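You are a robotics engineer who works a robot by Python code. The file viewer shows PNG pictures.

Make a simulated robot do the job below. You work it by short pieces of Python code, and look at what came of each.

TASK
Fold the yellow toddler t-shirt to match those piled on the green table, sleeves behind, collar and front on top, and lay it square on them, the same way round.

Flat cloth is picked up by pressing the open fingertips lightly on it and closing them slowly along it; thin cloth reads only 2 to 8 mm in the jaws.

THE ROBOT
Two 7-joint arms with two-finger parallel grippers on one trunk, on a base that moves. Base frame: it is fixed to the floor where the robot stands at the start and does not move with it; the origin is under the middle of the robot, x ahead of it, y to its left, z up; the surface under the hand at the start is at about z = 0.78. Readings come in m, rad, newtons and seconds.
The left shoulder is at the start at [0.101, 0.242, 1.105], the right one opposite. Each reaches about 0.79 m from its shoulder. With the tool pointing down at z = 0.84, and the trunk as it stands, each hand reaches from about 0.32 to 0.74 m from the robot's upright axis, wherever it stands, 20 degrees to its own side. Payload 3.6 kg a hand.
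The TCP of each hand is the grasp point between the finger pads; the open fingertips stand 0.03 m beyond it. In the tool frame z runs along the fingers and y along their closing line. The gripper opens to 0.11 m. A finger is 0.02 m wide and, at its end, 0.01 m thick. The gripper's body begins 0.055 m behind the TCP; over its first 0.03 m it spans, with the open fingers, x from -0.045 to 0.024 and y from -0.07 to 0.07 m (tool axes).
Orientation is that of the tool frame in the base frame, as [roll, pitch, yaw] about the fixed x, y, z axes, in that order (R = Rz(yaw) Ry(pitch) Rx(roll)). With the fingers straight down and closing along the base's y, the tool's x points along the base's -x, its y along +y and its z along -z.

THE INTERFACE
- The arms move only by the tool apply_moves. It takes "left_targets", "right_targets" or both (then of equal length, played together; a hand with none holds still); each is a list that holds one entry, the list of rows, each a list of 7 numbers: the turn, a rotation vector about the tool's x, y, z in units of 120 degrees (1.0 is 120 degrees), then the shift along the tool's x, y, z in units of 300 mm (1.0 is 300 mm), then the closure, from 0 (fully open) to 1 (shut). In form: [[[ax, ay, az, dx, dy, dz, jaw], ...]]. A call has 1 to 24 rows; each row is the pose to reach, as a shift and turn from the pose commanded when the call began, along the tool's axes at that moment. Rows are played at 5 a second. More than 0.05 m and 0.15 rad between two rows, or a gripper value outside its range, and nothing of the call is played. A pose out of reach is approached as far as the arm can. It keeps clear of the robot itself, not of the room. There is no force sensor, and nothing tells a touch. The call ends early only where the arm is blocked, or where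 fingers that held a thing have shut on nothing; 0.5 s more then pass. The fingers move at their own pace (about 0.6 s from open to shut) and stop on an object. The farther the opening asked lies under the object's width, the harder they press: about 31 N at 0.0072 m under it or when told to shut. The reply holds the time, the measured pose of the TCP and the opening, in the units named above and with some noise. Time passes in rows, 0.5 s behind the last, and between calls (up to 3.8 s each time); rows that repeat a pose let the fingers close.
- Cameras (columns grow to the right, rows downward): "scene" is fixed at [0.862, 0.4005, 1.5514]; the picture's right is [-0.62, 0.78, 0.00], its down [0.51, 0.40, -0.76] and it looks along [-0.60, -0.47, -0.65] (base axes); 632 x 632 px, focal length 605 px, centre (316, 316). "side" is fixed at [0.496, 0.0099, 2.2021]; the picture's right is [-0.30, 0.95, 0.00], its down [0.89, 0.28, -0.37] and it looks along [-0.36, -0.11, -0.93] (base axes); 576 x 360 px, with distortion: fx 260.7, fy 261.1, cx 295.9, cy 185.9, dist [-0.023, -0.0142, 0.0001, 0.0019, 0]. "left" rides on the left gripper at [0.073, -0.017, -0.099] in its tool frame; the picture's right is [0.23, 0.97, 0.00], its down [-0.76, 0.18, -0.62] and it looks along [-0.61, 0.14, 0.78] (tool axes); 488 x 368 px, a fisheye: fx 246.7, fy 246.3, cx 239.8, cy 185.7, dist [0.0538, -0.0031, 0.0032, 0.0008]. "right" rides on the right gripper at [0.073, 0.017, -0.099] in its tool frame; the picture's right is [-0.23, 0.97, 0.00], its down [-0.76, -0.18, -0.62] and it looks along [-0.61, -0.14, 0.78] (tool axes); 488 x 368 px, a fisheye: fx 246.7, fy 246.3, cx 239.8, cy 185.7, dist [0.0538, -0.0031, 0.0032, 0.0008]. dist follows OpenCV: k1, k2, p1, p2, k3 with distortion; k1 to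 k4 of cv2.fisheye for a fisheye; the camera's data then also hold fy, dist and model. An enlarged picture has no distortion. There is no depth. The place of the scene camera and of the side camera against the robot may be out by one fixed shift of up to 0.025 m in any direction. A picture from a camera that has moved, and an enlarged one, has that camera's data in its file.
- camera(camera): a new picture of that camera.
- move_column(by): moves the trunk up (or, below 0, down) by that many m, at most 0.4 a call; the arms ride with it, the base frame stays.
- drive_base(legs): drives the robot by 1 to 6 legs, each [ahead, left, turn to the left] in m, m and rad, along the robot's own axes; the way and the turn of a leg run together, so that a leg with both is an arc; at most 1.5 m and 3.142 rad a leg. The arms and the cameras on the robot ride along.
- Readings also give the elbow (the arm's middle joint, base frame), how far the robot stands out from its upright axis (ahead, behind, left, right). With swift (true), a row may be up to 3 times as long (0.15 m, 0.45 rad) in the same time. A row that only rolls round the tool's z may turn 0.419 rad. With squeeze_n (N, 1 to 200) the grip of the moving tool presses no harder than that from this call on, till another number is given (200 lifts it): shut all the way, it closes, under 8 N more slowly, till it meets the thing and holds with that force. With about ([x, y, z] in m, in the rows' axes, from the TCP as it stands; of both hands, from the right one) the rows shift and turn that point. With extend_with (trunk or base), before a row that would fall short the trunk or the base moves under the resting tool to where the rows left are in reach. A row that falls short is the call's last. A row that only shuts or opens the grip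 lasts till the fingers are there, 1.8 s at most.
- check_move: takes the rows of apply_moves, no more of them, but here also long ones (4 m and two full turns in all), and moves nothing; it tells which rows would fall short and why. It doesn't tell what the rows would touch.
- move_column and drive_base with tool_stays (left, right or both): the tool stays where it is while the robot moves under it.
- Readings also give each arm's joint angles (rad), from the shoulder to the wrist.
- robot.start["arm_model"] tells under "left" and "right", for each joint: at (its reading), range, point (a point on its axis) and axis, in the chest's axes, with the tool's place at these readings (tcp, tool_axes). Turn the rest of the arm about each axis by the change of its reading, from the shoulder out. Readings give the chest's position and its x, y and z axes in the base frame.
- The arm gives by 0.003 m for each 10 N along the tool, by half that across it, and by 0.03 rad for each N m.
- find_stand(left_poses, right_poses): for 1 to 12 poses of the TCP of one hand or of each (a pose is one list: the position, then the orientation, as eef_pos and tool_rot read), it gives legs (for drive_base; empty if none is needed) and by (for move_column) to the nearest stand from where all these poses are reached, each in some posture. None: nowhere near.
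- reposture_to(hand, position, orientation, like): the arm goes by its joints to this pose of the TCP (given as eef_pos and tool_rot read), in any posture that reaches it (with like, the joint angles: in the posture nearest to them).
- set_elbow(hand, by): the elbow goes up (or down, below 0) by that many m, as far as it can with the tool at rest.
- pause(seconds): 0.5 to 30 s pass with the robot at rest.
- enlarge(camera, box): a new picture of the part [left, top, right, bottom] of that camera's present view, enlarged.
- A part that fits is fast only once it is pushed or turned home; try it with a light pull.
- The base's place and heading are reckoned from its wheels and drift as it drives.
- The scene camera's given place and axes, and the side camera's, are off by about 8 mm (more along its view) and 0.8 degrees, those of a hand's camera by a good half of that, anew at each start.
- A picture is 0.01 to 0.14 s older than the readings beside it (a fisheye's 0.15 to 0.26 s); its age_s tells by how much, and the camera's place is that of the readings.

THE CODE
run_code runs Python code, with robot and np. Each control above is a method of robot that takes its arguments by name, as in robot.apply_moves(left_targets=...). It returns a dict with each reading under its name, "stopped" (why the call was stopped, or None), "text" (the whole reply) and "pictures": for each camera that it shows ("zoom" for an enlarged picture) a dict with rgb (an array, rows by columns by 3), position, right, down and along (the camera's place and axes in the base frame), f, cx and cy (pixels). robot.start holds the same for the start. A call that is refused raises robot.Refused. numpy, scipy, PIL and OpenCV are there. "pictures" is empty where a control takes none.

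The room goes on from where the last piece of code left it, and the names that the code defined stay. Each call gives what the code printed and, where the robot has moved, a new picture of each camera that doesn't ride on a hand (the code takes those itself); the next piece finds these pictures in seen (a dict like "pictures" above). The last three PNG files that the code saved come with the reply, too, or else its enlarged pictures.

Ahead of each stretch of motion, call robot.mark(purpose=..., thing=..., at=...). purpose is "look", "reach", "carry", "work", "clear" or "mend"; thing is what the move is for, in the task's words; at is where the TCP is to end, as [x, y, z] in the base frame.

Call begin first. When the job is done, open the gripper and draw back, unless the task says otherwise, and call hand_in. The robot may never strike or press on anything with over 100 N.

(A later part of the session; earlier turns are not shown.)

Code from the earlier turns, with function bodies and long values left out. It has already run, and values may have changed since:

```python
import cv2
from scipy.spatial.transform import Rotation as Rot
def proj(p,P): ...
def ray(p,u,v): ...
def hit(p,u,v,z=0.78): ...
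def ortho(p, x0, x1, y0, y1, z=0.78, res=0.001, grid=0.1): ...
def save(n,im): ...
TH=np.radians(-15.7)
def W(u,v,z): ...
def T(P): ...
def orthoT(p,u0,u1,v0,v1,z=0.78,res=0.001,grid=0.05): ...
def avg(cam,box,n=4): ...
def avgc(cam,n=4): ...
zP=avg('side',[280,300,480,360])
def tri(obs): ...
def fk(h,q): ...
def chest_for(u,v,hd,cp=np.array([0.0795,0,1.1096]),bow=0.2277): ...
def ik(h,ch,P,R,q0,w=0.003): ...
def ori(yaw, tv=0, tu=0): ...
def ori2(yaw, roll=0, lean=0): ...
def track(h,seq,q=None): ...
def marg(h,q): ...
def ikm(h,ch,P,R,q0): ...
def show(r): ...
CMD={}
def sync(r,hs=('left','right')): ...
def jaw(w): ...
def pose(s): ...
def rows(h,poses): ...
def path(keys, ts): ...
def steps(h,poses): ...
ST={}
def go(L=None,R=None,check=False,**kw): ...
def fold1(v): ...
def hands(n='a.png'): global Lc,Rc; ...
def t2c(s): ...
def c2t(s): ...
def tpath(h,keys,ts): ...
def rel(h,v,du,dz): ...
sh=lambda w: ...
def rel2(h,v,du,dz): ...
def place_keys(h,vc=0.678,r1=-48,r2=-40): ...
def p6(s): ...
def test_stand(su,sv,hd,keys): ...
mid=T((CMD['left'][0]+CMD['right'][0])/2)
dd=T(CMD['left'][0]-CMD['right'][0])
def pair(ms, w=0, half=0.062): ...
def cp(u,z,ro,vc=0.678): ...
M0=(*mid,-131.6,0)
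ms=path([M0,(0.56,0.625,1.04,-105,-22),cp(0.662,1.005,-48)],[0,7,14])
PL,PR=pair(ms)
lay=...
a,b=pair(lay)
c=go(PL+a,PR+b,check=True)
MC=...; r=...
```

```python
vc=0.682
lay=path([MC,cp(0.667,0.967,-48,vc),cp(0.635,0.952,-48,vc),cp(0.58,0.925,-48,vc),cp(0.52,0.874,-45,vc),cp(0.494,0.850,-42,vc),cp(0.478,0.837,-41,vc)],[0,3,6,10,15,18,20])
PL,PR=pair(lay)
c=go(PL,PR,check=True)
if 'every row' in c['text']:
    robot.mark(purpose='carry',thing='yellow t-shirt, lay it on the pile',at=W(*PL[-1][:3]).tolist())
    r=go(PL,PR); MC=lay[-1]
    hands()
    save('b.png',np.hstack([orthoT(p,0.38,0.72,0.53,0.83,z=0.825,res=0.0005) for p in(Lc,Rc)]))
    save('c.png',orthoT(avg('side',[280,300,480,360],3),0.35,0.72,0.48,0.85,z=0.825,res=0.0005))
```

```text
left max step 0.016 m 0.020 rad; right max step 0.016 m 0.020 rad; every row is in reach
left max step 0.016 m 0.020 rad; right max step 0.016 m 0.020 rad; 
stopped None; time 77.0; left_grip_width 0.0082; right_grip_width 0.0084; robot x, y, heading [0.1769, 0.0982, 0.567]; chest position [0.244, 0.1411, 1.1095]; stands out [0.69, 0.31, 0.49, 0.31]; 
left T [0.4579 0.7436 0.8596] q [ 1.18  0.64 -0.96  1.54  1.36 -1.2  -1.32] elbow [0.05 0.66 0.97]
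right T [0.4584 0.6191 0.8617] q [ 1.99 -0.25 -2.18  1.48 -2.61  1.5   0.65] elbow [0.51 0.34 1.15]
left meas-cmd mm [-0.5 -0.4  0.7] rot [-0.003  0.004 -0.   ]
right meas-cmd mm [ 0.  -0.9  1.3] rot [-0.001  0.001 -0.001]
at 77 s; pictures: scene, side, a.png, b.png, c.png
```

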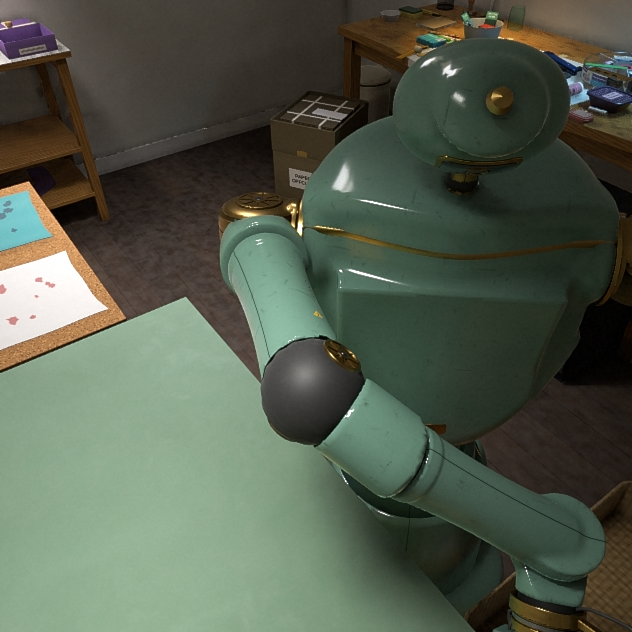

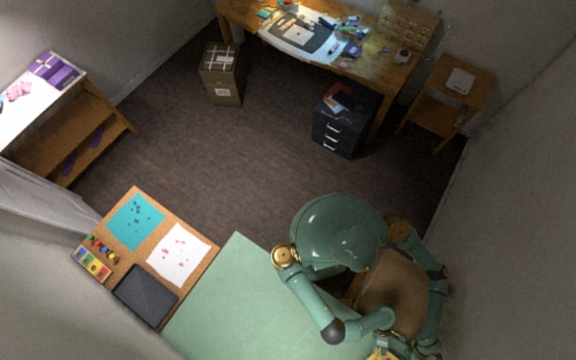

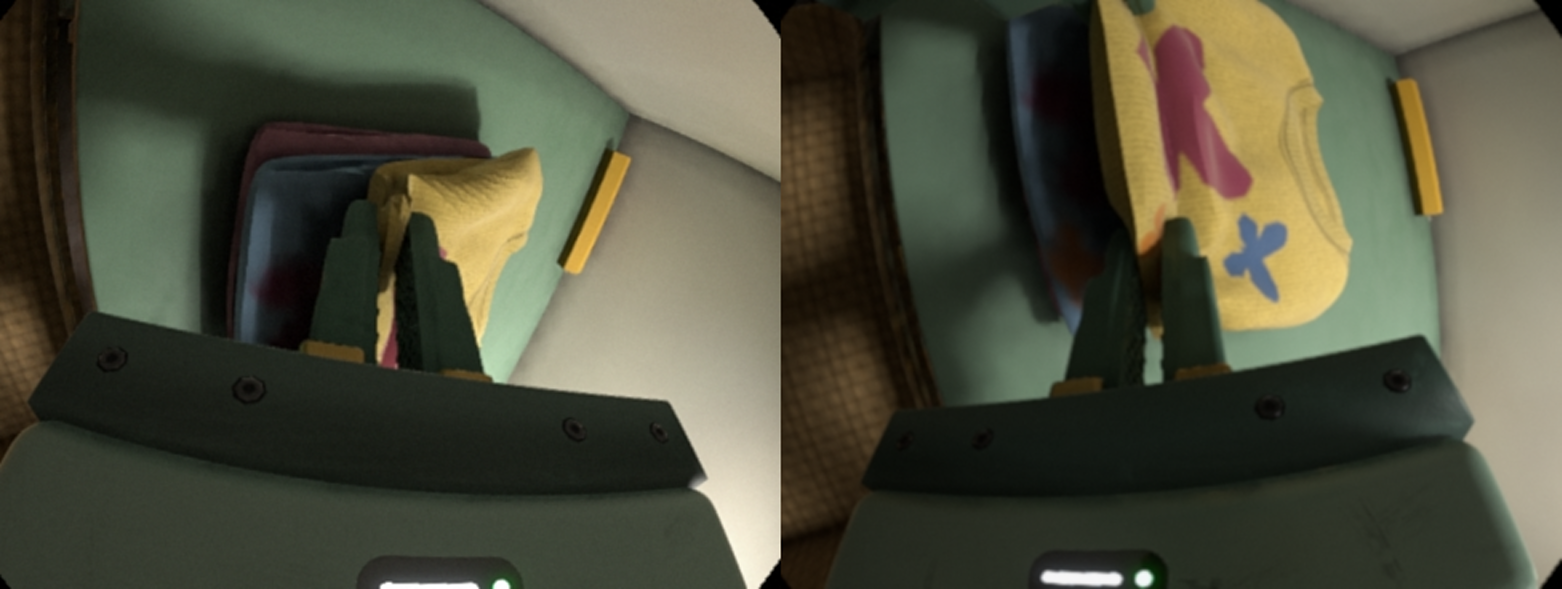

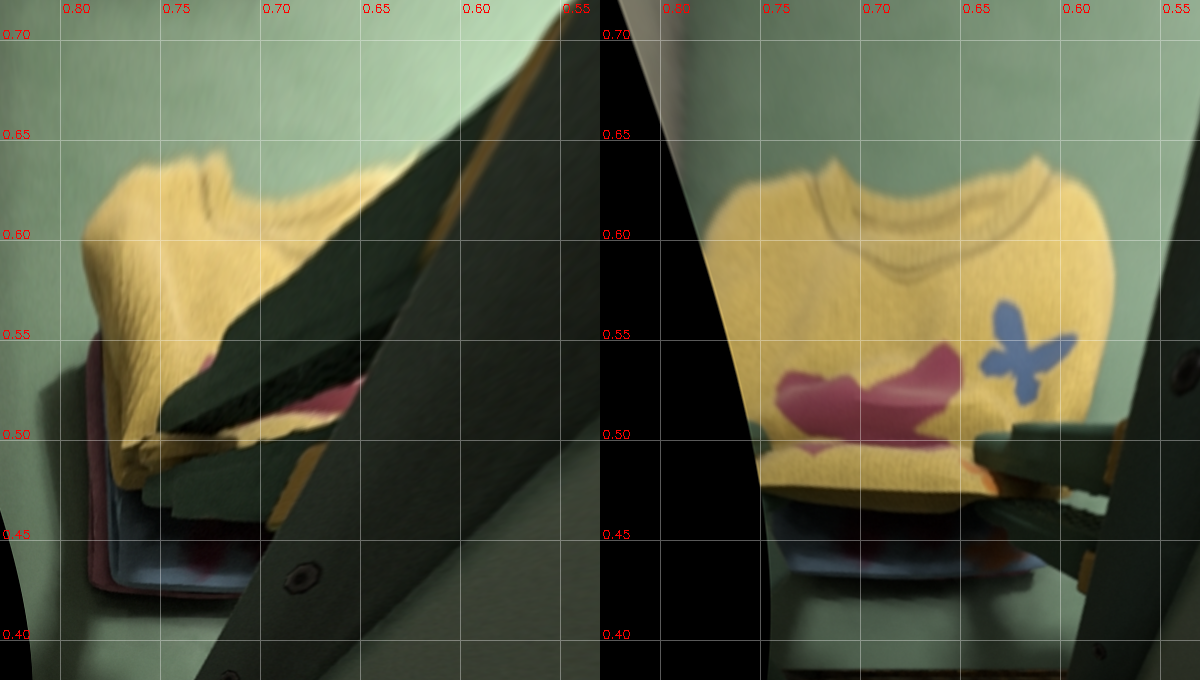

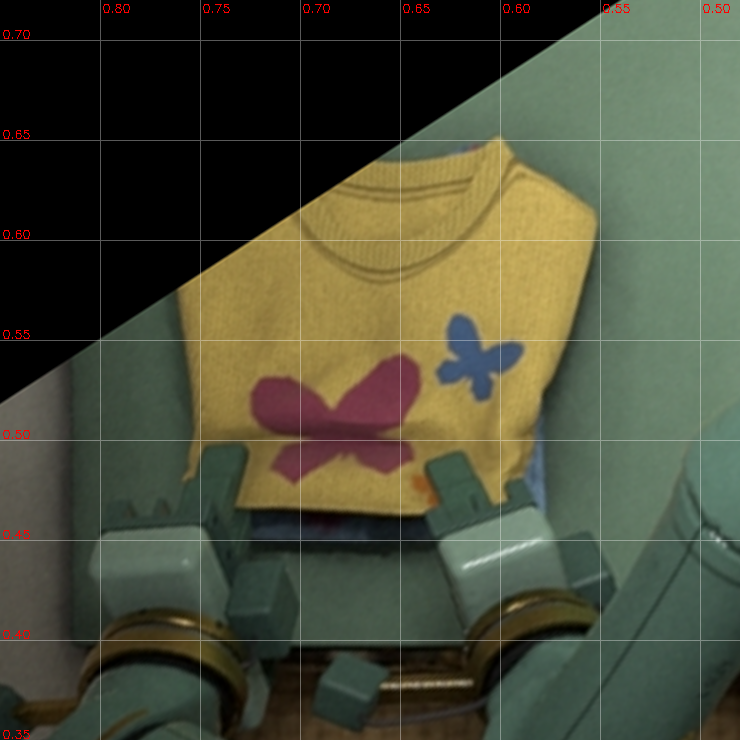

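```python
za=avg('left',[200,50,360,210],2); zr=avg('right',[190,0,400,220],2)
save('a.png',cv2.resize(za['rgb'],None,fx=1.8,fy=1.8)); save('b.png',cv2.resize(zr['rgb'],None,fx=1.8,fy=1.8))
```

```text
at 77 s; pictures: a.png, b.png
```

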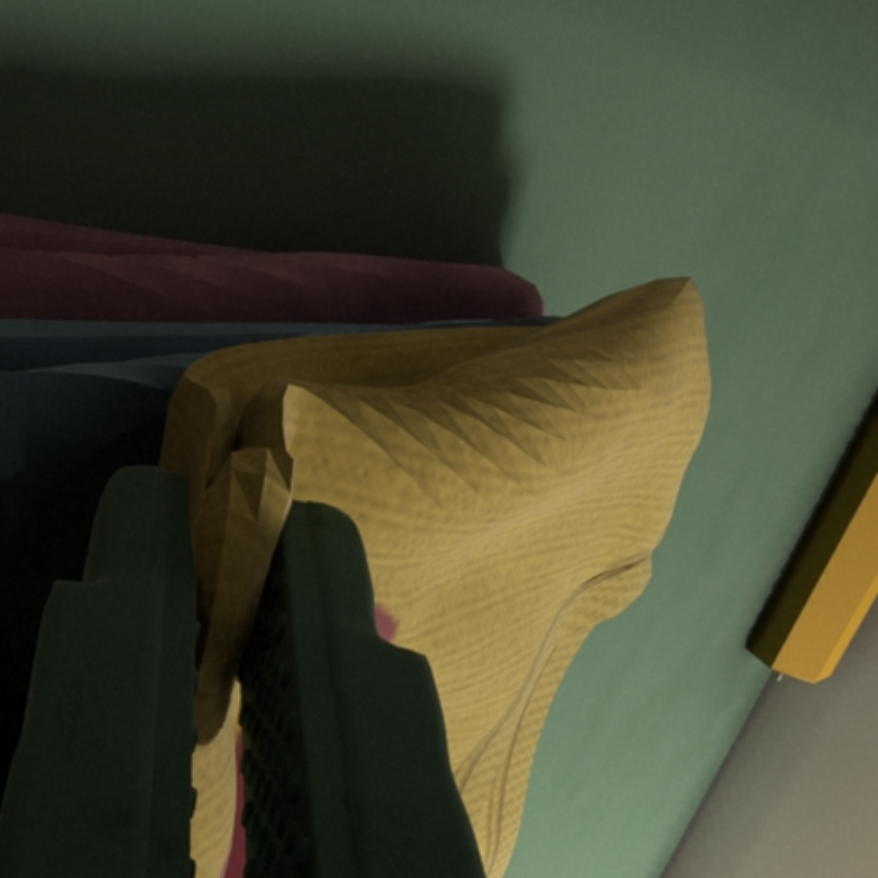

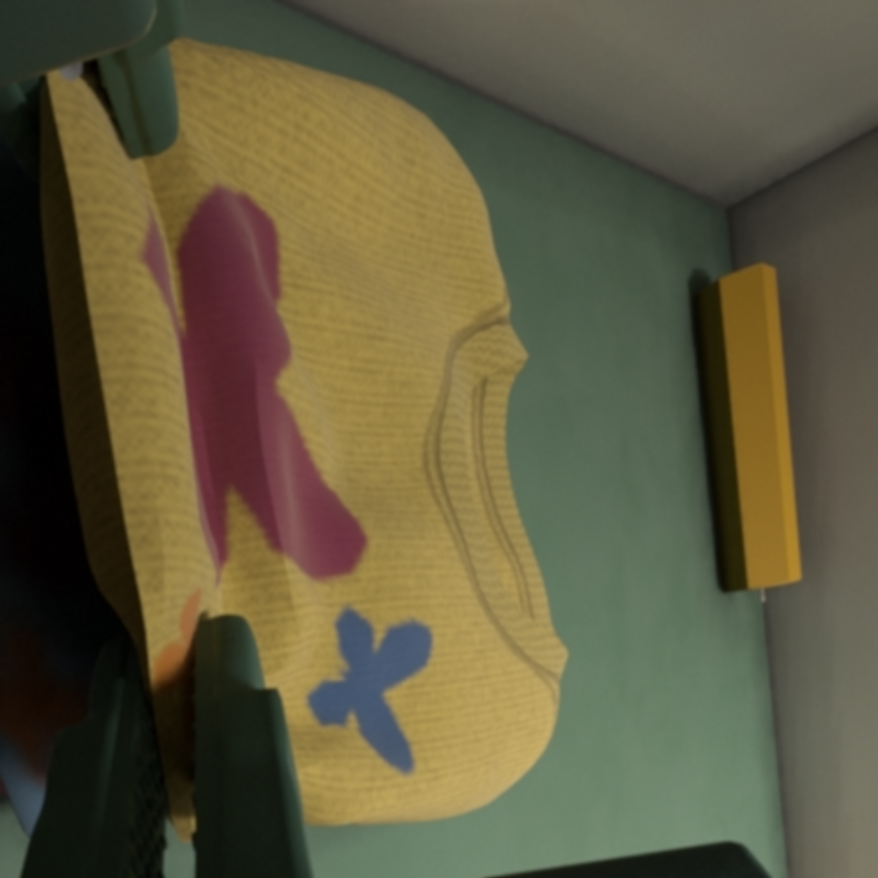

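```python
for z in (0.80,0.81,0.82,0.83):
    print(z,'L corner',T(hit(za,690/1.8,280/1.8,z)).round(3),'L pile red edge',T(hit(za,500/1.8,267/1.8,z)).round(3),'L blue edge',T(hit(za,500/1.8,318/1.8,z)).round(3))
for nm,a,b in(('collar L',(650,572),(527,355)),('neck L',(652,553),(507,312))):
    X,e=tri([(za,a[0]/1.8,a[1]/1.8),(zr,b[0]/1.8,b[1]/1.8)]); print(nm,T(X).round(3),np.round(e,4))
print(T(za['position']),T(zr['position']))
zs2=avg('side',[270,310,490,360],3)
save('a.png',np.hstack([orthoT(zs2,0.42,0.72,0.52,0.84,z=0.825,res=0.0005),orthoT(zP,0.42,0.72,0.52,0.84,z=0.815,res=0.0005)]))
import shutil,os; print(shutil.which('gcc'),shutil.which('cc'),os.cpu_count())
```

```text
0.8 L corner [0.657 0.785 0.8  ] L pile red edge [0.578 0.783 0.8  ] L blue edge [0.584 0.774 0.8  ]
0.81 L corner [0.635 0.787 0.81 ] L pile red edge [0.562 0.785 0.81 ] L blue edge [0.567 0.776 0.81 ]
0.82 L corner [0.613 0.788 0.82 ] L pile red edge [0.546 0.786 0.82 ] L blue edge [0.551 0.778 0.82 ]
0.83 L corner [0.591 0.79  0.83 ] L pile red edge [0.53  0.788 0.83 ] L blue edge [0.535 0.781 0.83 ]
collar L [0.661 0.719 0.816] [0.0023 0.0023]
neck L [0.642 0.728 0.822] [0.0023 0.0023]
[0.37407195 0.80370902 0.9293    ] [0.39060681 0.63291119 0.9649    ]
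None None 2
at 77 s; pictures: a.png
```

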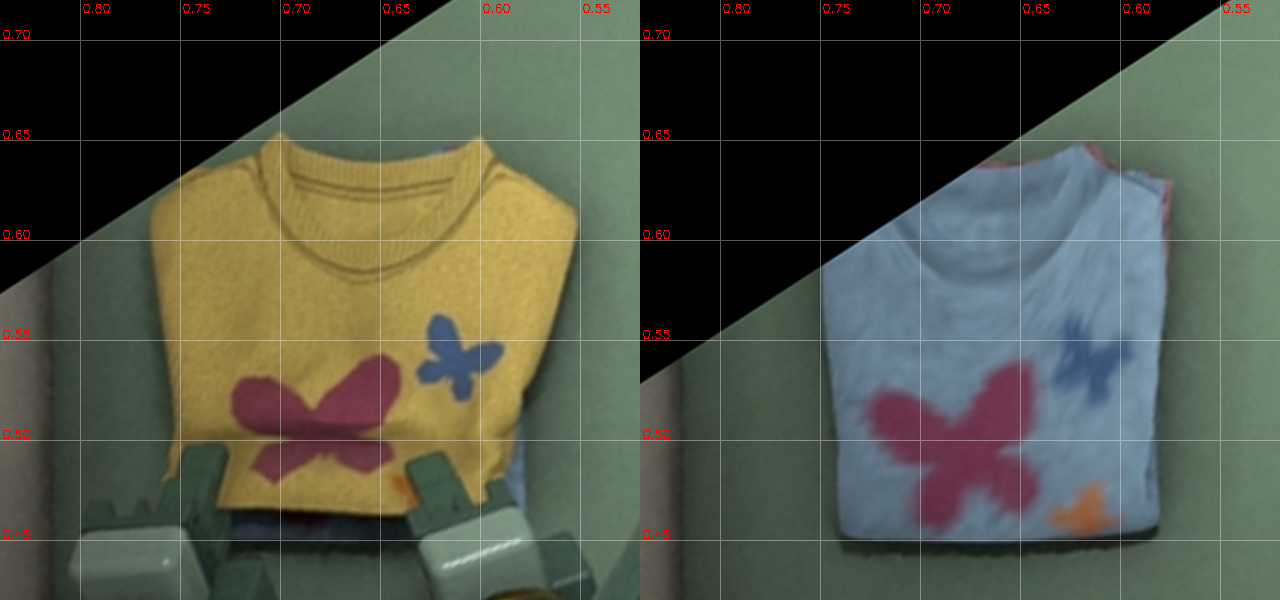

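```python
m1=[cp(0.4755,0.835,-41,vc),cp(0.473,0.834,-41,vc)]
a1,b1=pair(m1)
a2,b2=pair([m1[-1]],w=0.028)
out=path([m1[-1],cp(0.447,0.839,-37,vc),cp(0.428,0.852,-33,vc),cp(0.422,0.885,-28,vc)],[0,3,5,8])
a3,b3=pair(out,w=0.036)
c=go(a1+a2+a3,b1+b2+b3,check=True)
if 'every row' in c['text']:
    robot.mark(purpose='carry',thing='yellow t-shirt, lay it on the pile',at=W(*a1[-1][:3]).tolist())
    r=go(a1,b1)
    robot.mark(purpose='clear',thing='yellow t-shirt, on the pile',at=W(*a3[-1][:3]).tolist())
    r=go(a2+a3,b2+b3)
    hands()
    zs3=avg('side',[270,310,490,360],3)
    save('b.png',np.hstack([orthoT(zs3,0.42,0.72,0.52,0.84,z=0.825,res=0.0005),orthoT(zP,0.42,0.72,0.52,0.84,z=0.815,res=0.0005)]))
```

```text
left max step 0.013 m 0.036 rad; right max step 0.013 m 0.036 rad; every row is in reach
left max step 0.003 m 0.000 rad; right max step 0.003 m 0.000 rad; 
stopped None; time 77.8; left_grip_width 0.0082; right_grip_width 0.0084; robot x, y, heading [0.1769, 0.0981, 0.567]; chest position [0.2439, 0.1413, 1.1095]; stands out [0.69, 0.31, 0.49, 0.31]; 
left T [0.4527 0.7436 0.8569] q [ 1.18  0.65 -0.96  1.56  1.36 -1.19 -1.32] elbow [0.05 0.66 0.96]
right T [0.4535 0.6191 0.8588] q [ 1.99 -0.26 -2.18  1.47 -2.62  1.5   0.65] elbow [0.51 0.35 1.14]
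left meas-cmd mm [-0.7 -0.4  1. ] rot [-0.003  0.004 -0.   ]
right meas-cmd mm [ 0.2 -0.9  1.4] rot [ 0.     0.003 -0.003]
left max step 0.013 m 0.036 rad; right max step 0.013 m 0.036 rad; 
stopped None; time 80.4; left_grip_width 0.0361; right_grip_width 0.0363; robot x, y, heading [0.1769, 0.0982, 0.567]; chest position [0.2439, 0.1414, 1.1094]; stands out [0.66, 0.31, 0.51, 0.3]; 
left T [0.4071 0.7437 0.9111] q [ 1.37  0.73 -1.03  1.65  1.63 -1.58 -1.13] elbow [0.04 0.68 1.01]
right T [0.4071 0.6196 0.9131] q [ 2.05 -0.2  -1.97  1.53 -2.46  1.5   0.61] elbow [0.52 0.33 1.17]
left meas-cmd mm [-0.8 -0.3  0.4] rot [-0.004  0.003 -0.   ]
right meas-cmd mm [-0.8 -0.4  0.9] rot [-0.007 -0.     0.004]
at 80 s; pictures: scene, side, a.png, b.png
```

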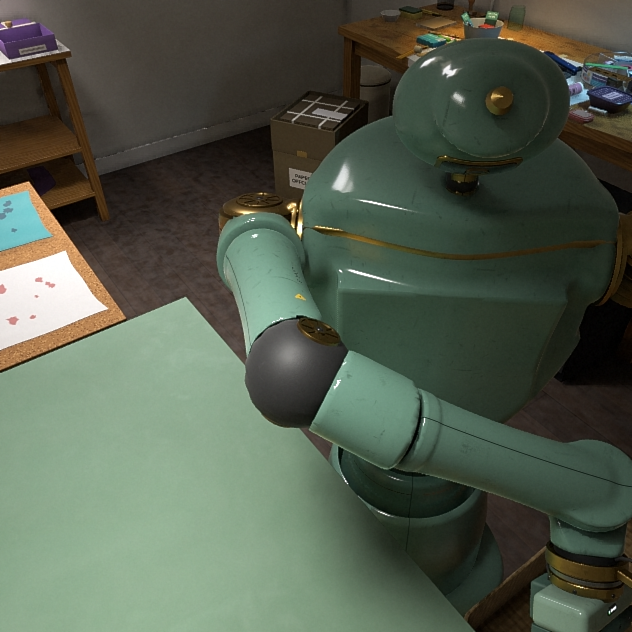

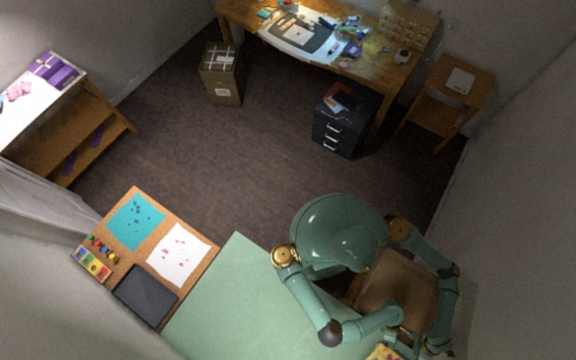

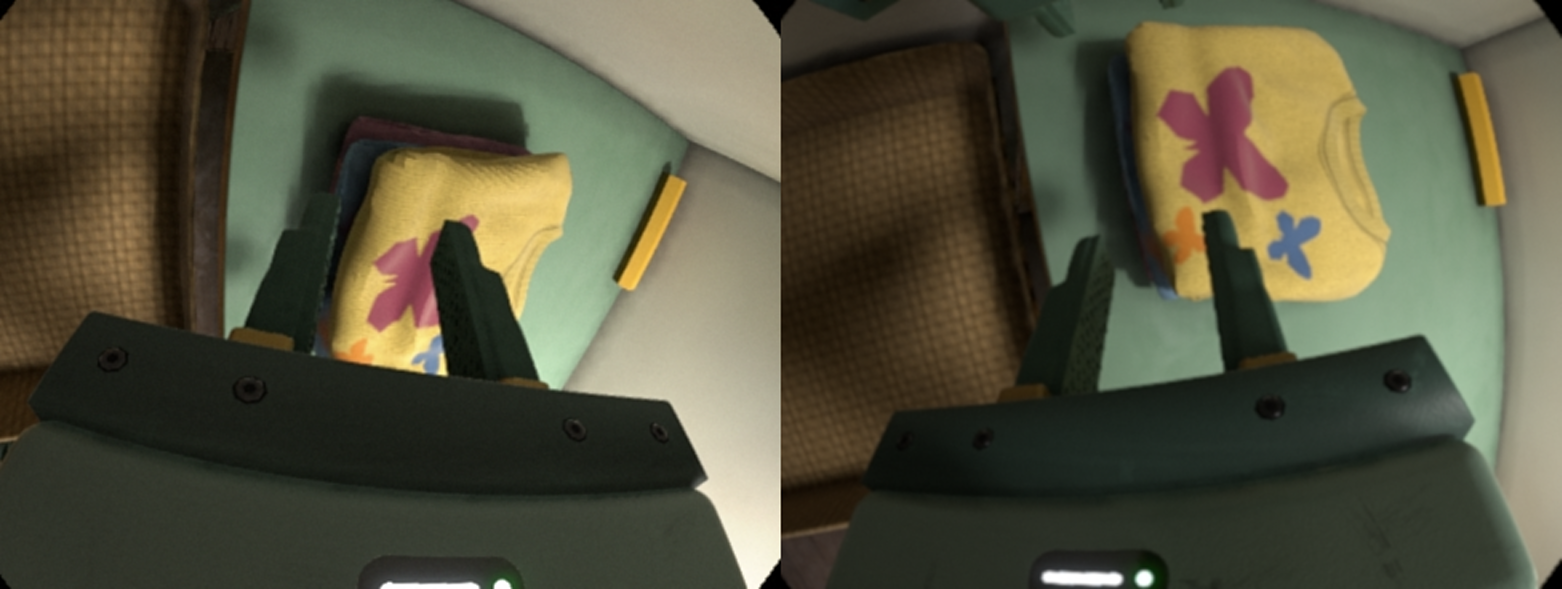

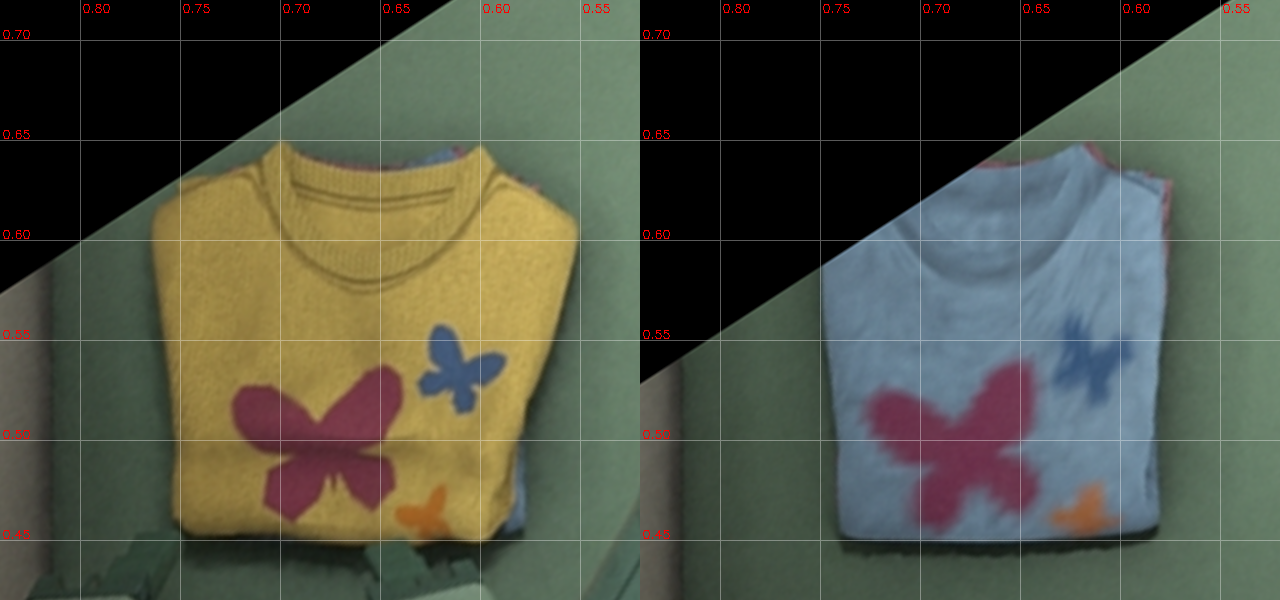

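```python
za=avg('left',[190,60,380,250],3); zr=avg('right',[185,0,395,210],3)
save('a.png',cv2.resize(za['rgb'],None,fx=1.8,fy=1.8)); save('b.png',cv2.resize(zr['rgb'],None,fx=1.8,fy=1.8))
save('c.png',np.hstack([orthoT(p,0.40,0.70,0.54,0.82,z=0.83,res=0.0005) for p in (za,zr)]))
print(T(za['position']),T(zr['position']),za['rgb'].shape)
```

```text
[0.34121549 0.80382227 0.9976    ] [0.3643055  0.63372438 1.0287    ] (488, 488, 3)
at 80 s; pictures: a.png, b.png, c.png
```

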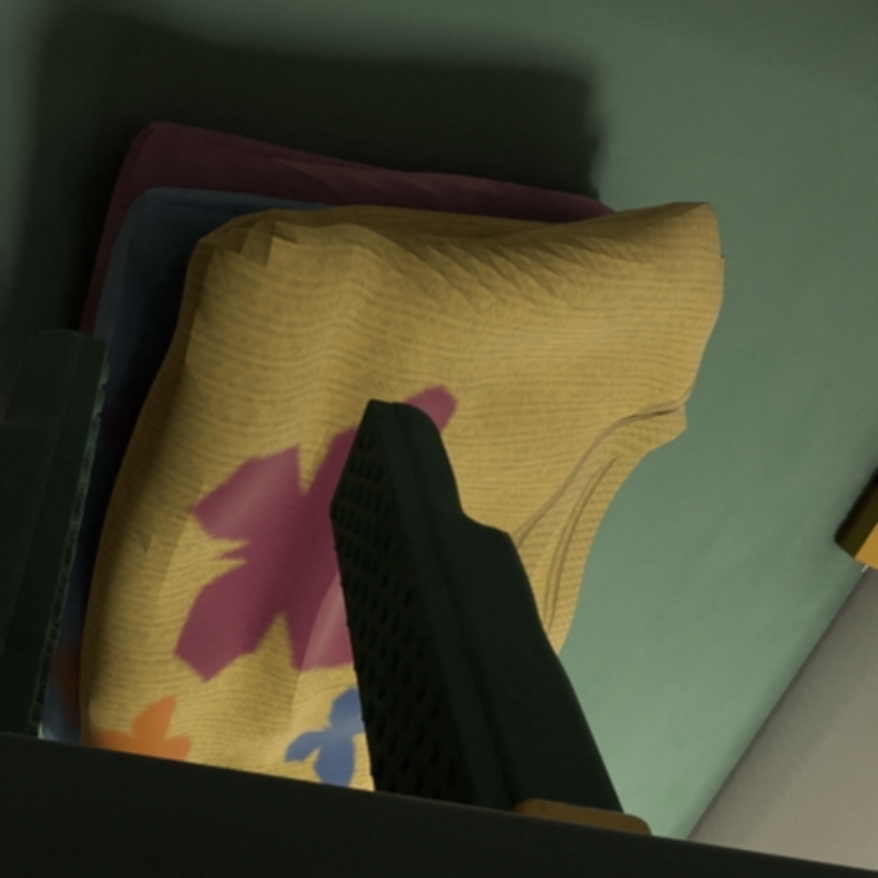

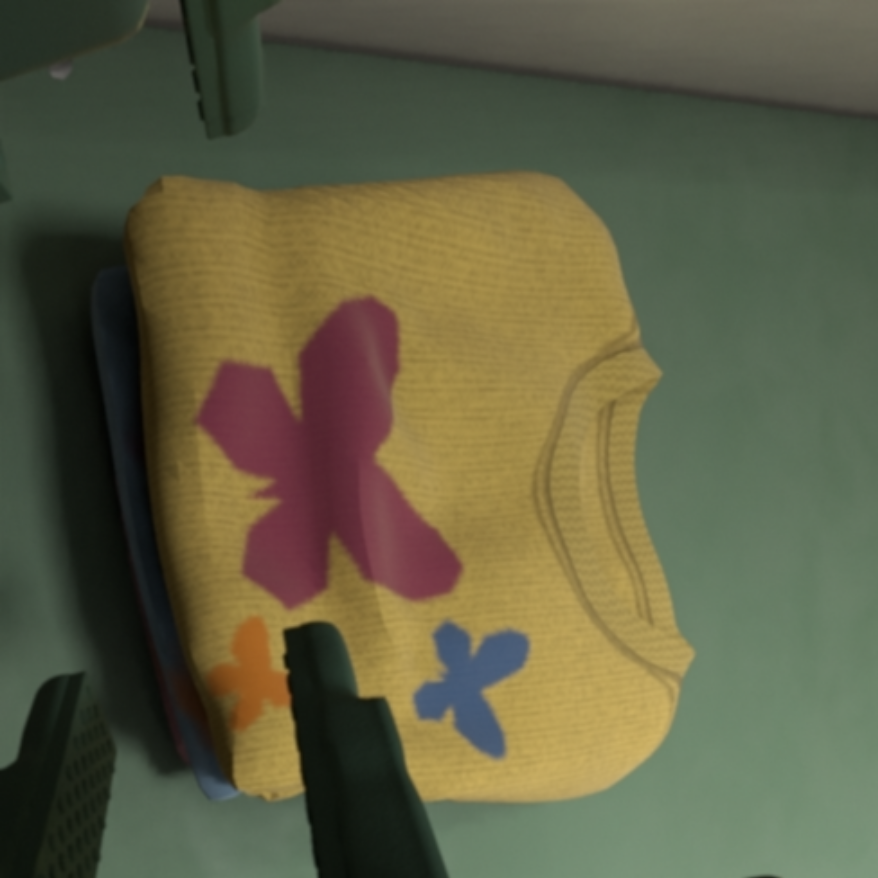

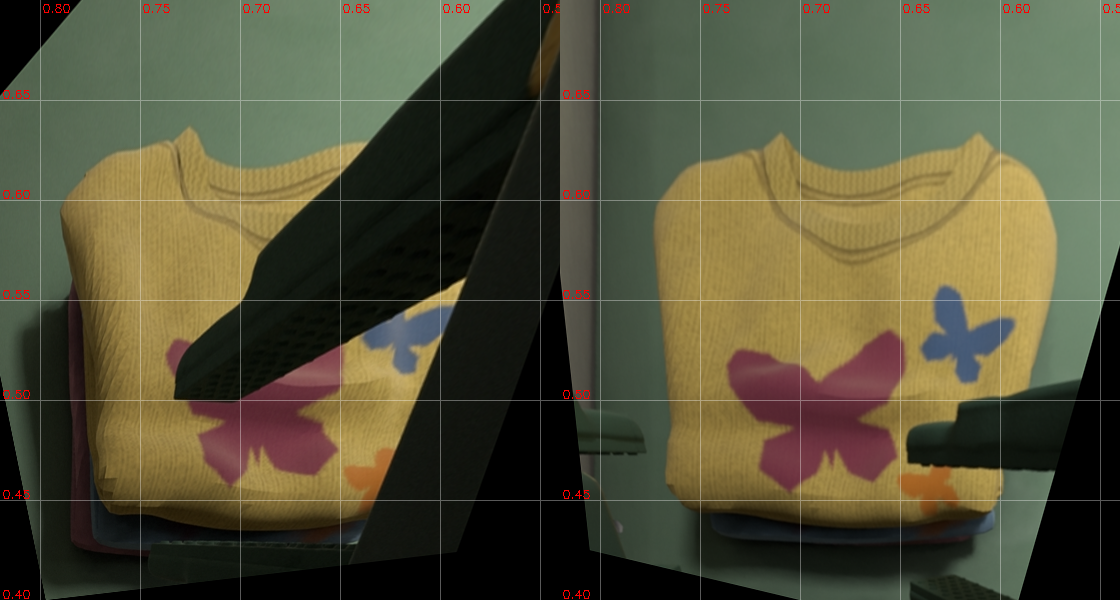

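```python
def qpose(u,v,z,ro,w,yaw=-180,ln=0):
    # (v,z): inner corner of the lower fingertip; fingers point to +v by ro
    a=np.radians(ro); A=np.array([np.sin(a),-np.cos(a)]); n=np.array([np.cos(a),np.sin(a)])
    c=np.array([v,z])+max(w,0.005)/2*n-0.03*A
    return (u,c[0],c[1],yaw,ro,ln,w)
pre=qpose(0.583,0.545,0.808,50,0.045)
PR=path([ST['right'],(0.49,0.545,0.905,-135,11,17,0.042),pre],[0,8,16])
rest=[qpose(0.583,0.583,0.803,50,0.045),qpose(0.583,0.584,0.813,50,0),qpose(0.583,0.61,0.826,25,0),qpose(0.583,0.57,0.87,25,0.04)]
c=go(None,PR+rest,check=True)
print(min(T(W(*s[:3])+ori2(*s[3:6])@np.array([x,y,z]))[2] for s in PR for x,y,z in[(a,b,-0.055) for a in(-.045,.024) for b in(-.07,.07)]+[(0,.033,.03),(0,-.033,.03)]))
if 'every row' in c['text']:
    robot.mark(purpose='mend',thing='yellow t-shirt, right shoulder that stands out',at=W(*rest[0][:3]).tolist())
    r=go(None,PR)
    hands()
    zr=avg('right',[150,20,400,270],3); save('b.png',cv2.resize(zr['rgb'],None,fx=2,fy=2))
    save('c.png',orthoT(avg('side',[270,310,490,360],3),0.42,0.72,0.46,0.84,z=0.825,res=0.0005))
```

```text
right max step 0.057 m 0.436 rad; every row is in reach
0.7999565333472509
right max step 0.017 m 0.140 rad; 
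stopped None; time 84.2; left_grip_width 0.0361; right_grip_width 0.0454; robot x, y, heading [0.1769, 0.0982, 0.567]; chest position [0.2439, 0.1414, 1.1092]; stands out [0.66, 0.31, 0.51, 0.48]; 
left T [0.4072 0.7437 0.9112] q [ 1.37  0.73 -1.03  1.65  1.63 -1.58 -1.13] elbow [0.04 0.68 1.01]
right T [0.5831 0.5359 0.8456] q [ 1.26  0.67 -1.32  1.85 -2.68  0.94  1.9 ] elbow [0.67 0.11 0.98]
right meas-cmd mm [ 0.1 -0.6  1.1] rot [-0.003  0.004  0.003]
at 84 s; pictures: scene, side, a.png, b.png, c.png
```

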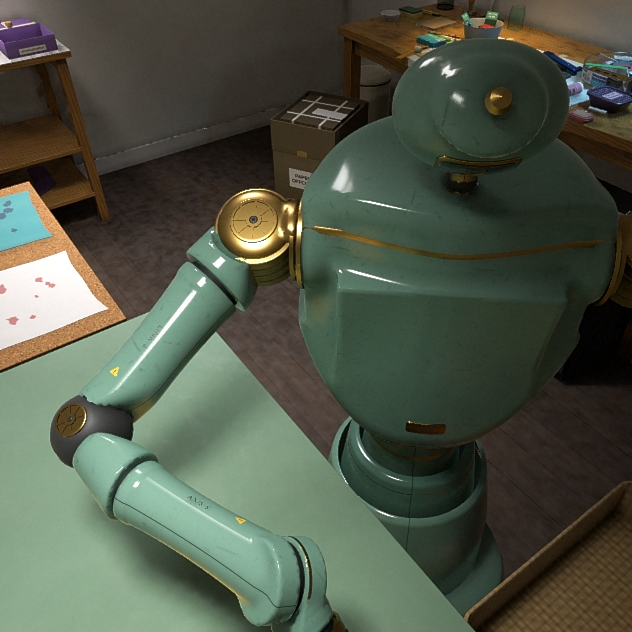

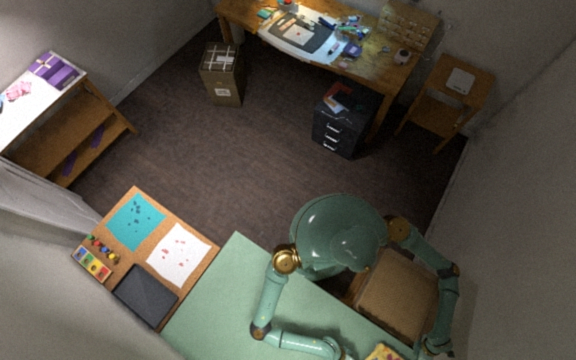

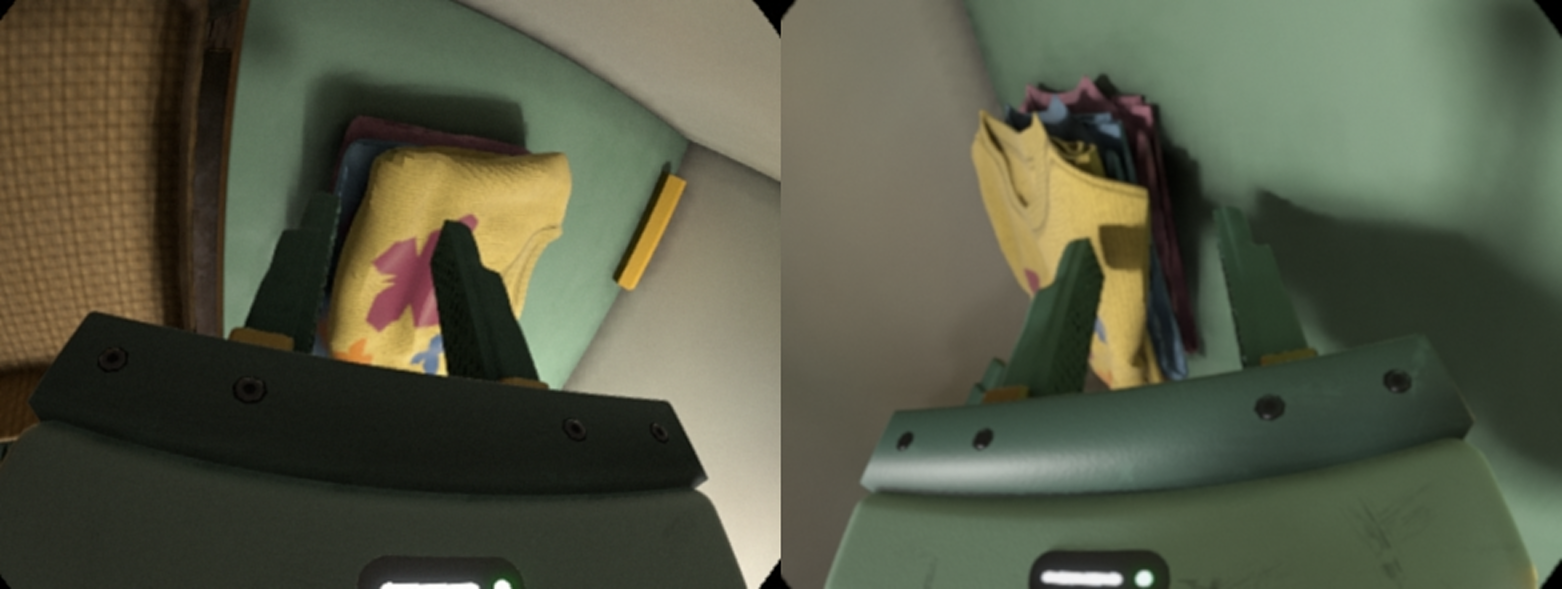

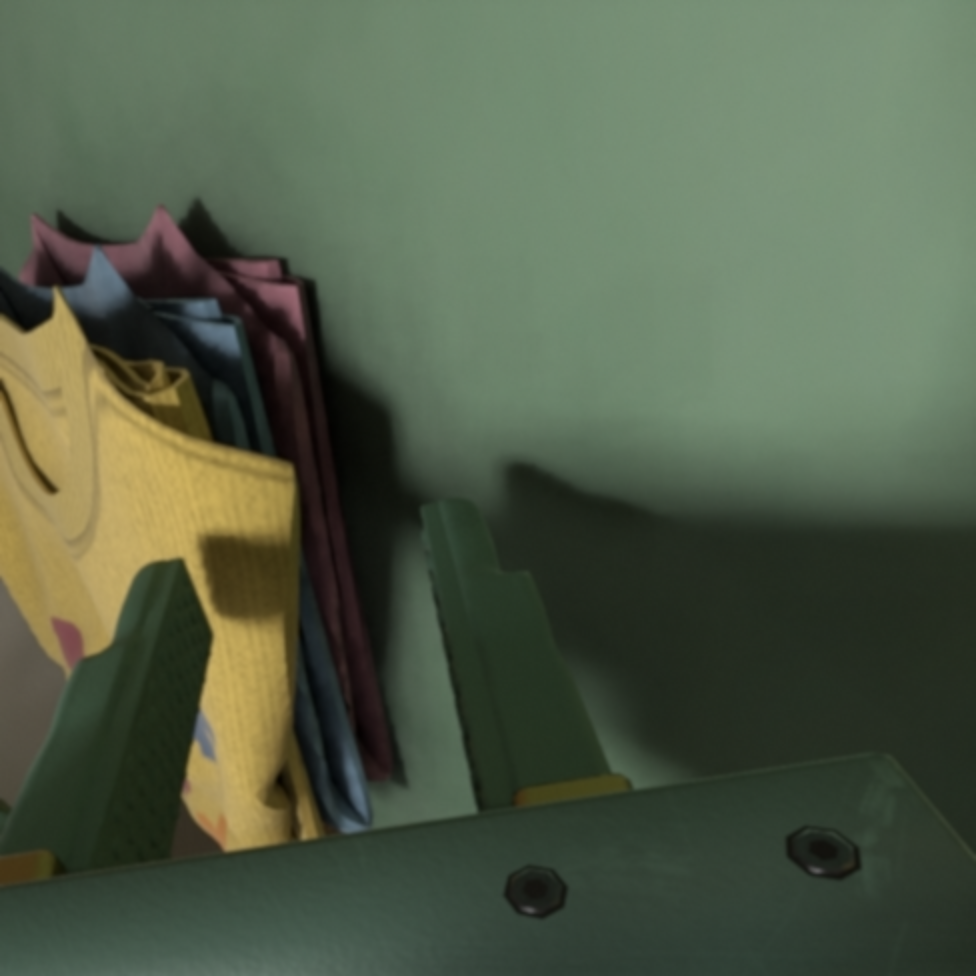

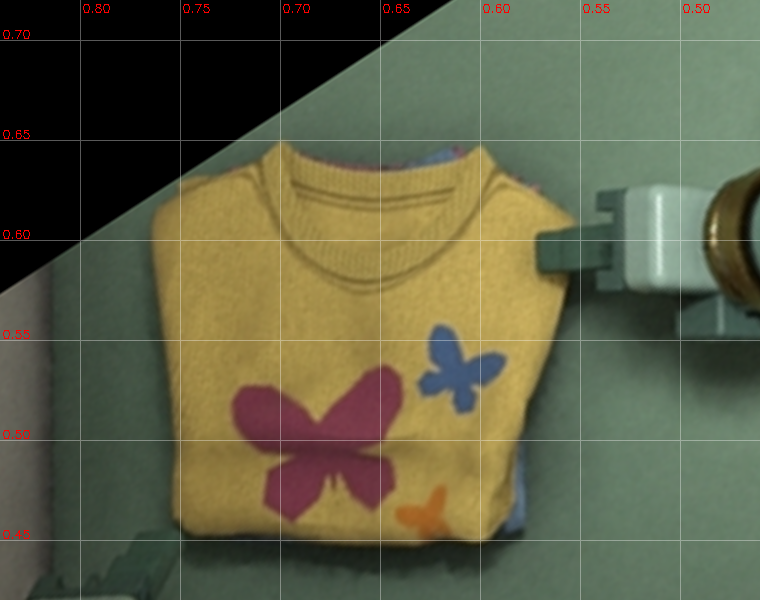

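```python
def sidept(u,v,z0=0.825):
    c=T(zs3['position'])+np.array([-0.009,0.011,0]); p=np.array([u-0.009,v+0.011,z0]); return c,(p-c)/np.linalg.norm(p-c)
def tri2(px,sp):
    o1=T(zr['position']);d1=T(ray(zr,px[0]/2,px[1]/2));o2,d2=sp
    t=np.linalg.lstsq(np.c_[d1,-d2],o2-o1,rcond=None)[0]; a=o1+t[0]*d1;b=o2+t[1]*d2; return ((a+b)/2).round(4),np.linalg.norm(a-b).round(4)
print('corner',tri2((295,465),sidept(0.607,0.551)))
print('collar tip',tri2((56,288),sidept(0.646,0.600)))
print('neck',tri2((92,365),sidept(0.634,0.591)))
print('red corner',tri2((303,283),sidept(0.629,0.573,0.815)))
print('blue corner',tri2((240,320),sidept(0.628,0.578,0.815)))
for nm,px in(('hem corner',(188,372)),):
    for z in(0.81,0.815,0.82): print(nm,T(hit(zr,px[0]/2,px[1]/2,z)).round(3))
s=ST['right']; Rm=ori2(*s[3:6])
for nm,t in(('low in',(0.009,0.0225,0.03)),('up in',(0.009,-0.0225,0.03))):
    P=W(*s[:3])+Rm@np.array(t)+np.array([0,0,0.001]); print(nm,T(P).round(3),np.round(np.array(proj(zr,P))*2))
```

```text
corner (array([0.6   , 0.564 , 0.8227]), np.float64(0.0043))
collar tip (array([0.6365, 0.6069, 0.8381]), np.float64(0.0022))
neck (array([0.6239, 0.5971, 0.841 ]), np.float64(0.0017))
red corner (array([0.6235, 0.5915, 0.7922]), np.float64(0.002))
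blue corner (array([0.6212, 0.5914, 0.8096]), np.float64(0.0033))
hem corner [0.61  0.622 0.81 ]
hem corner [0.612 0.612 0.815]
hem corner [0.615 0.602 0.82 ]
low in [0.592 0.545 0.809] [431. 499.]
up in [0.592 0.574 0.843] [201. 548.]
at 84 s; pictures: none, as the robot has not moved
```

```python
qs=path([(0.583,0.545,0.808,50,0.045),(0.586,0.556,0.8115,33,0.09),(0.587,0.585,0.8125,32,0.09),(0.588,0.606,0.816,32,0.09)],[0,3,8,12])
PR=[qpose(*q) for q in qs]
c=go(None,PR,check=True)
if 'every row' in c['text']:
    robot.mark(purpose='mend',thing='yellow t-shirt, tuck the right shoulder in line with the pile',at=W(*PR[-1][:3]).tolist())
    r=go(None,PR)
    hands()
    zr=avg('right',[150,20,400,270],3); save('b.png',cv2.resize(zr['rgb'],None,fx=2,fy=2))
    save('c.png',orthoT(avg('side',[270,310,490,360],3),0.42,0.72,0.46,0.84,z=0.825,res=0.0005))
```

```text
right max step 0.018 m 0.135 rad; every row is in reach
right max step 0.018 m 0.135 rad; 
stopped None; time 86.9; left_grip_width 0.0361; right_grip_width 0.0905; robot x, y, heading [0.1769, 0.0981, 0.567]; chest position [0.2438, 0.1414, 1.1103]; stands out [0.71, 0.31, 0.51, 0.37]; 
left T [0.4074 0.7437 0.9111] q [ 1.36  0.73 -1.03  1.65  1.63 -1.58 -1.13] elbow [0.04 0.68 1.01]
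right T [0.5875 0.6272 0.8665] q [ 1.55  0.29 -1.43  1.29 -2.32  1.22  1.55] elbow [0.63 0.24 1.04]
right meas-cmd mm [-0.5 -1.1  1.2] rot [ 0.     0.006 -0.   ]
at 87 s; pictures: scene, side, a.png, b.png, c.png
```

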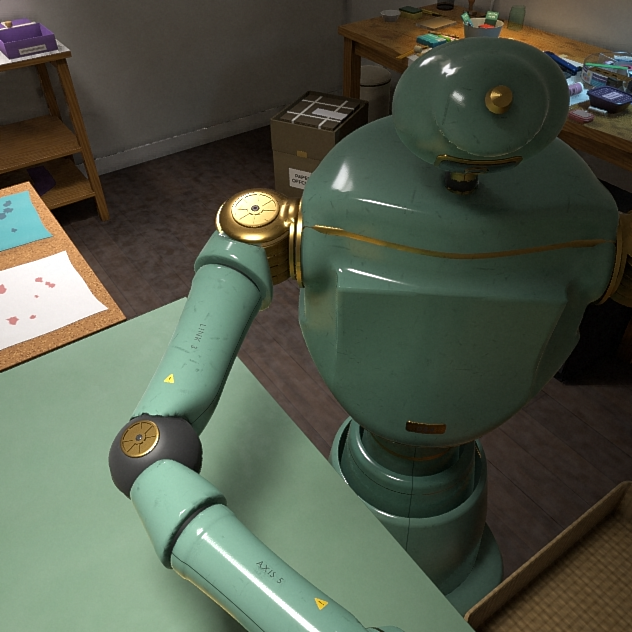

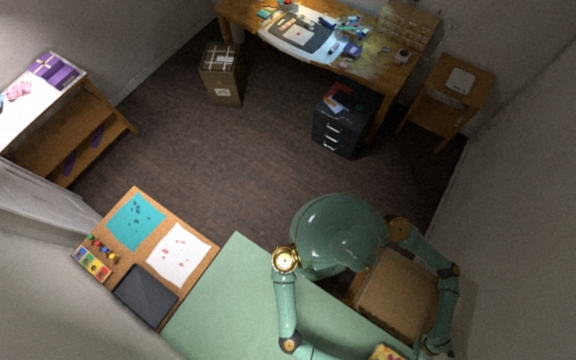

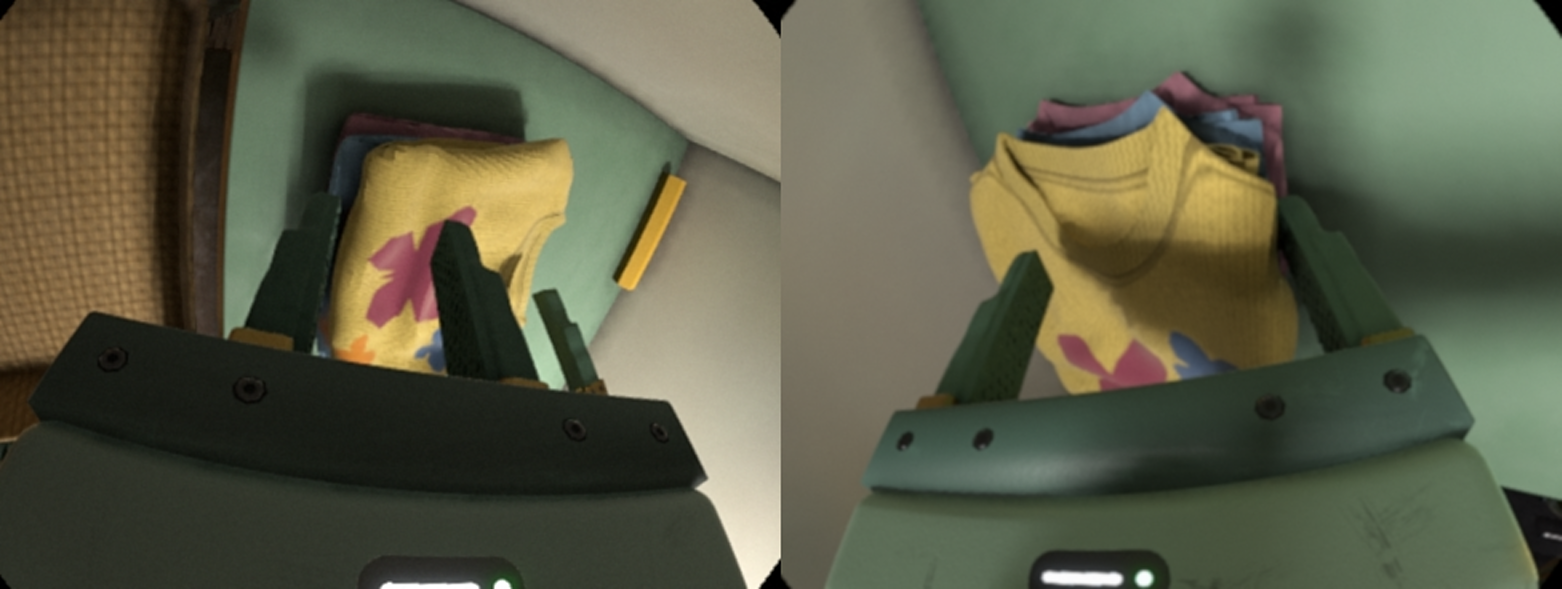

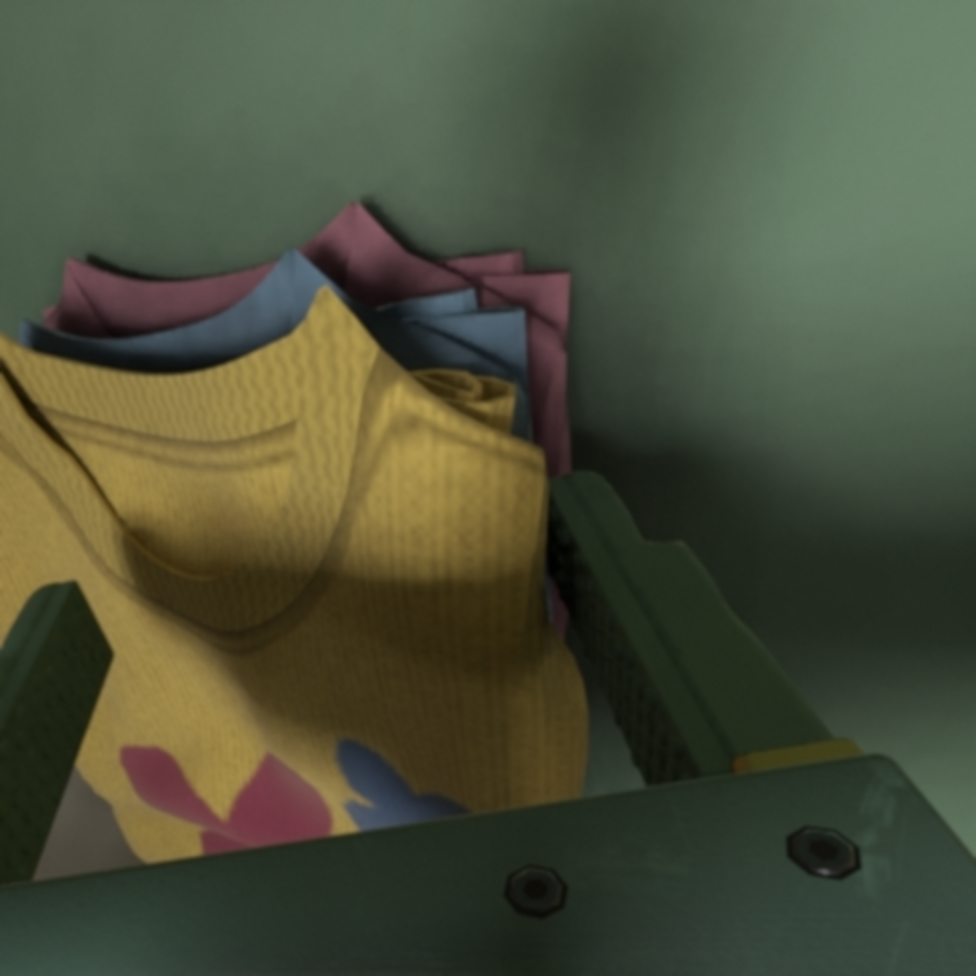

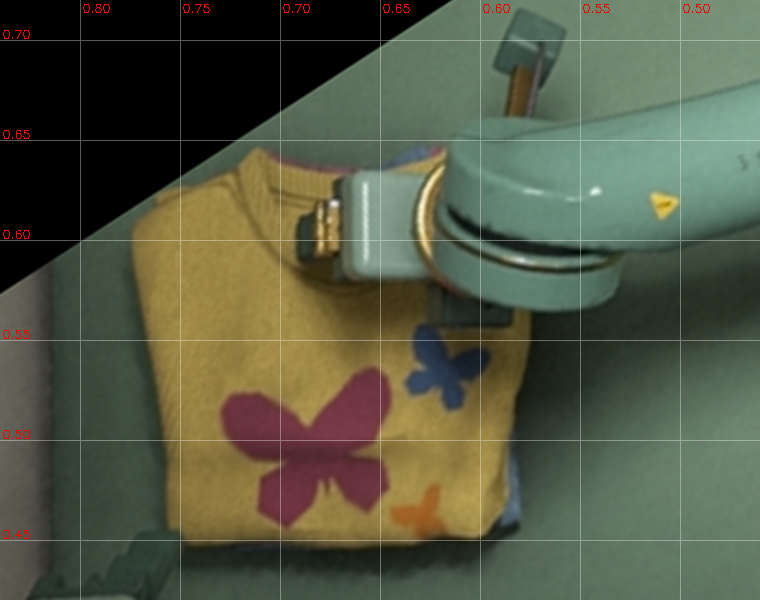

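```python
qs=path([(0.588,0.606,0.816,32,0.09),(0.588,0.585,0.818,32,0.09),(0.588,0.555,0.828,32,0.09),(0.586,0.53,0.85,32,0.09)],[0,4,7,10])
PR=[qpose(*q) for q in qs]
robot.mark(purpose='clear',thing='yellow t-shirt, right shoulder',at=W(*PR[-1][:3]).tolist())
r=go(None,PR)
hands()
zr=avg('right',[110,20,330,240],3); save('b.png',cv2.resize(zr['rgb'],None,fx=2,fy=2))
zs4=avg('side',[270,310,490,360],3)
save('c.png',np.hstack([orthoT(zs4,0.42,0.72,0.52,0.84,z=0.825,res=0.0005),orthoT(zP,0.42,0.72,0.52,0.84,z=0.815,res=0.0005)]))
```

```text
right max step 0.012 m 0.000 rad; 
stopped None; time 89.9; left_grip_width 0.0361; right_grip_width 0.0905; robot x, y, heading [0.1769, 0.0981, 0.567]; chest position [0.2439, 0.1414, 1.1103]; stands out [0.66, 0.31, 0.51, 0.44]; 
left T [0.4074 0.7436 0.9112] q [ 1.36  0.73 -1.03  1.65  1.63 -1.58 -1.13] elbow [0.04 0.68 1.01]
right T [0.5861 0.5518 0.9003] q [ 1.58  0.54 -1.42  1.69 -2.37  1.32  1.66] elbow [0.67 0.18 1.05]
right meas-cmd mm [ 0.1 -0.5  1. ] rot [ 0.     0.005 -0.001]
at 90 s; pictures: scene, side, a.png, b.png, c.png
```

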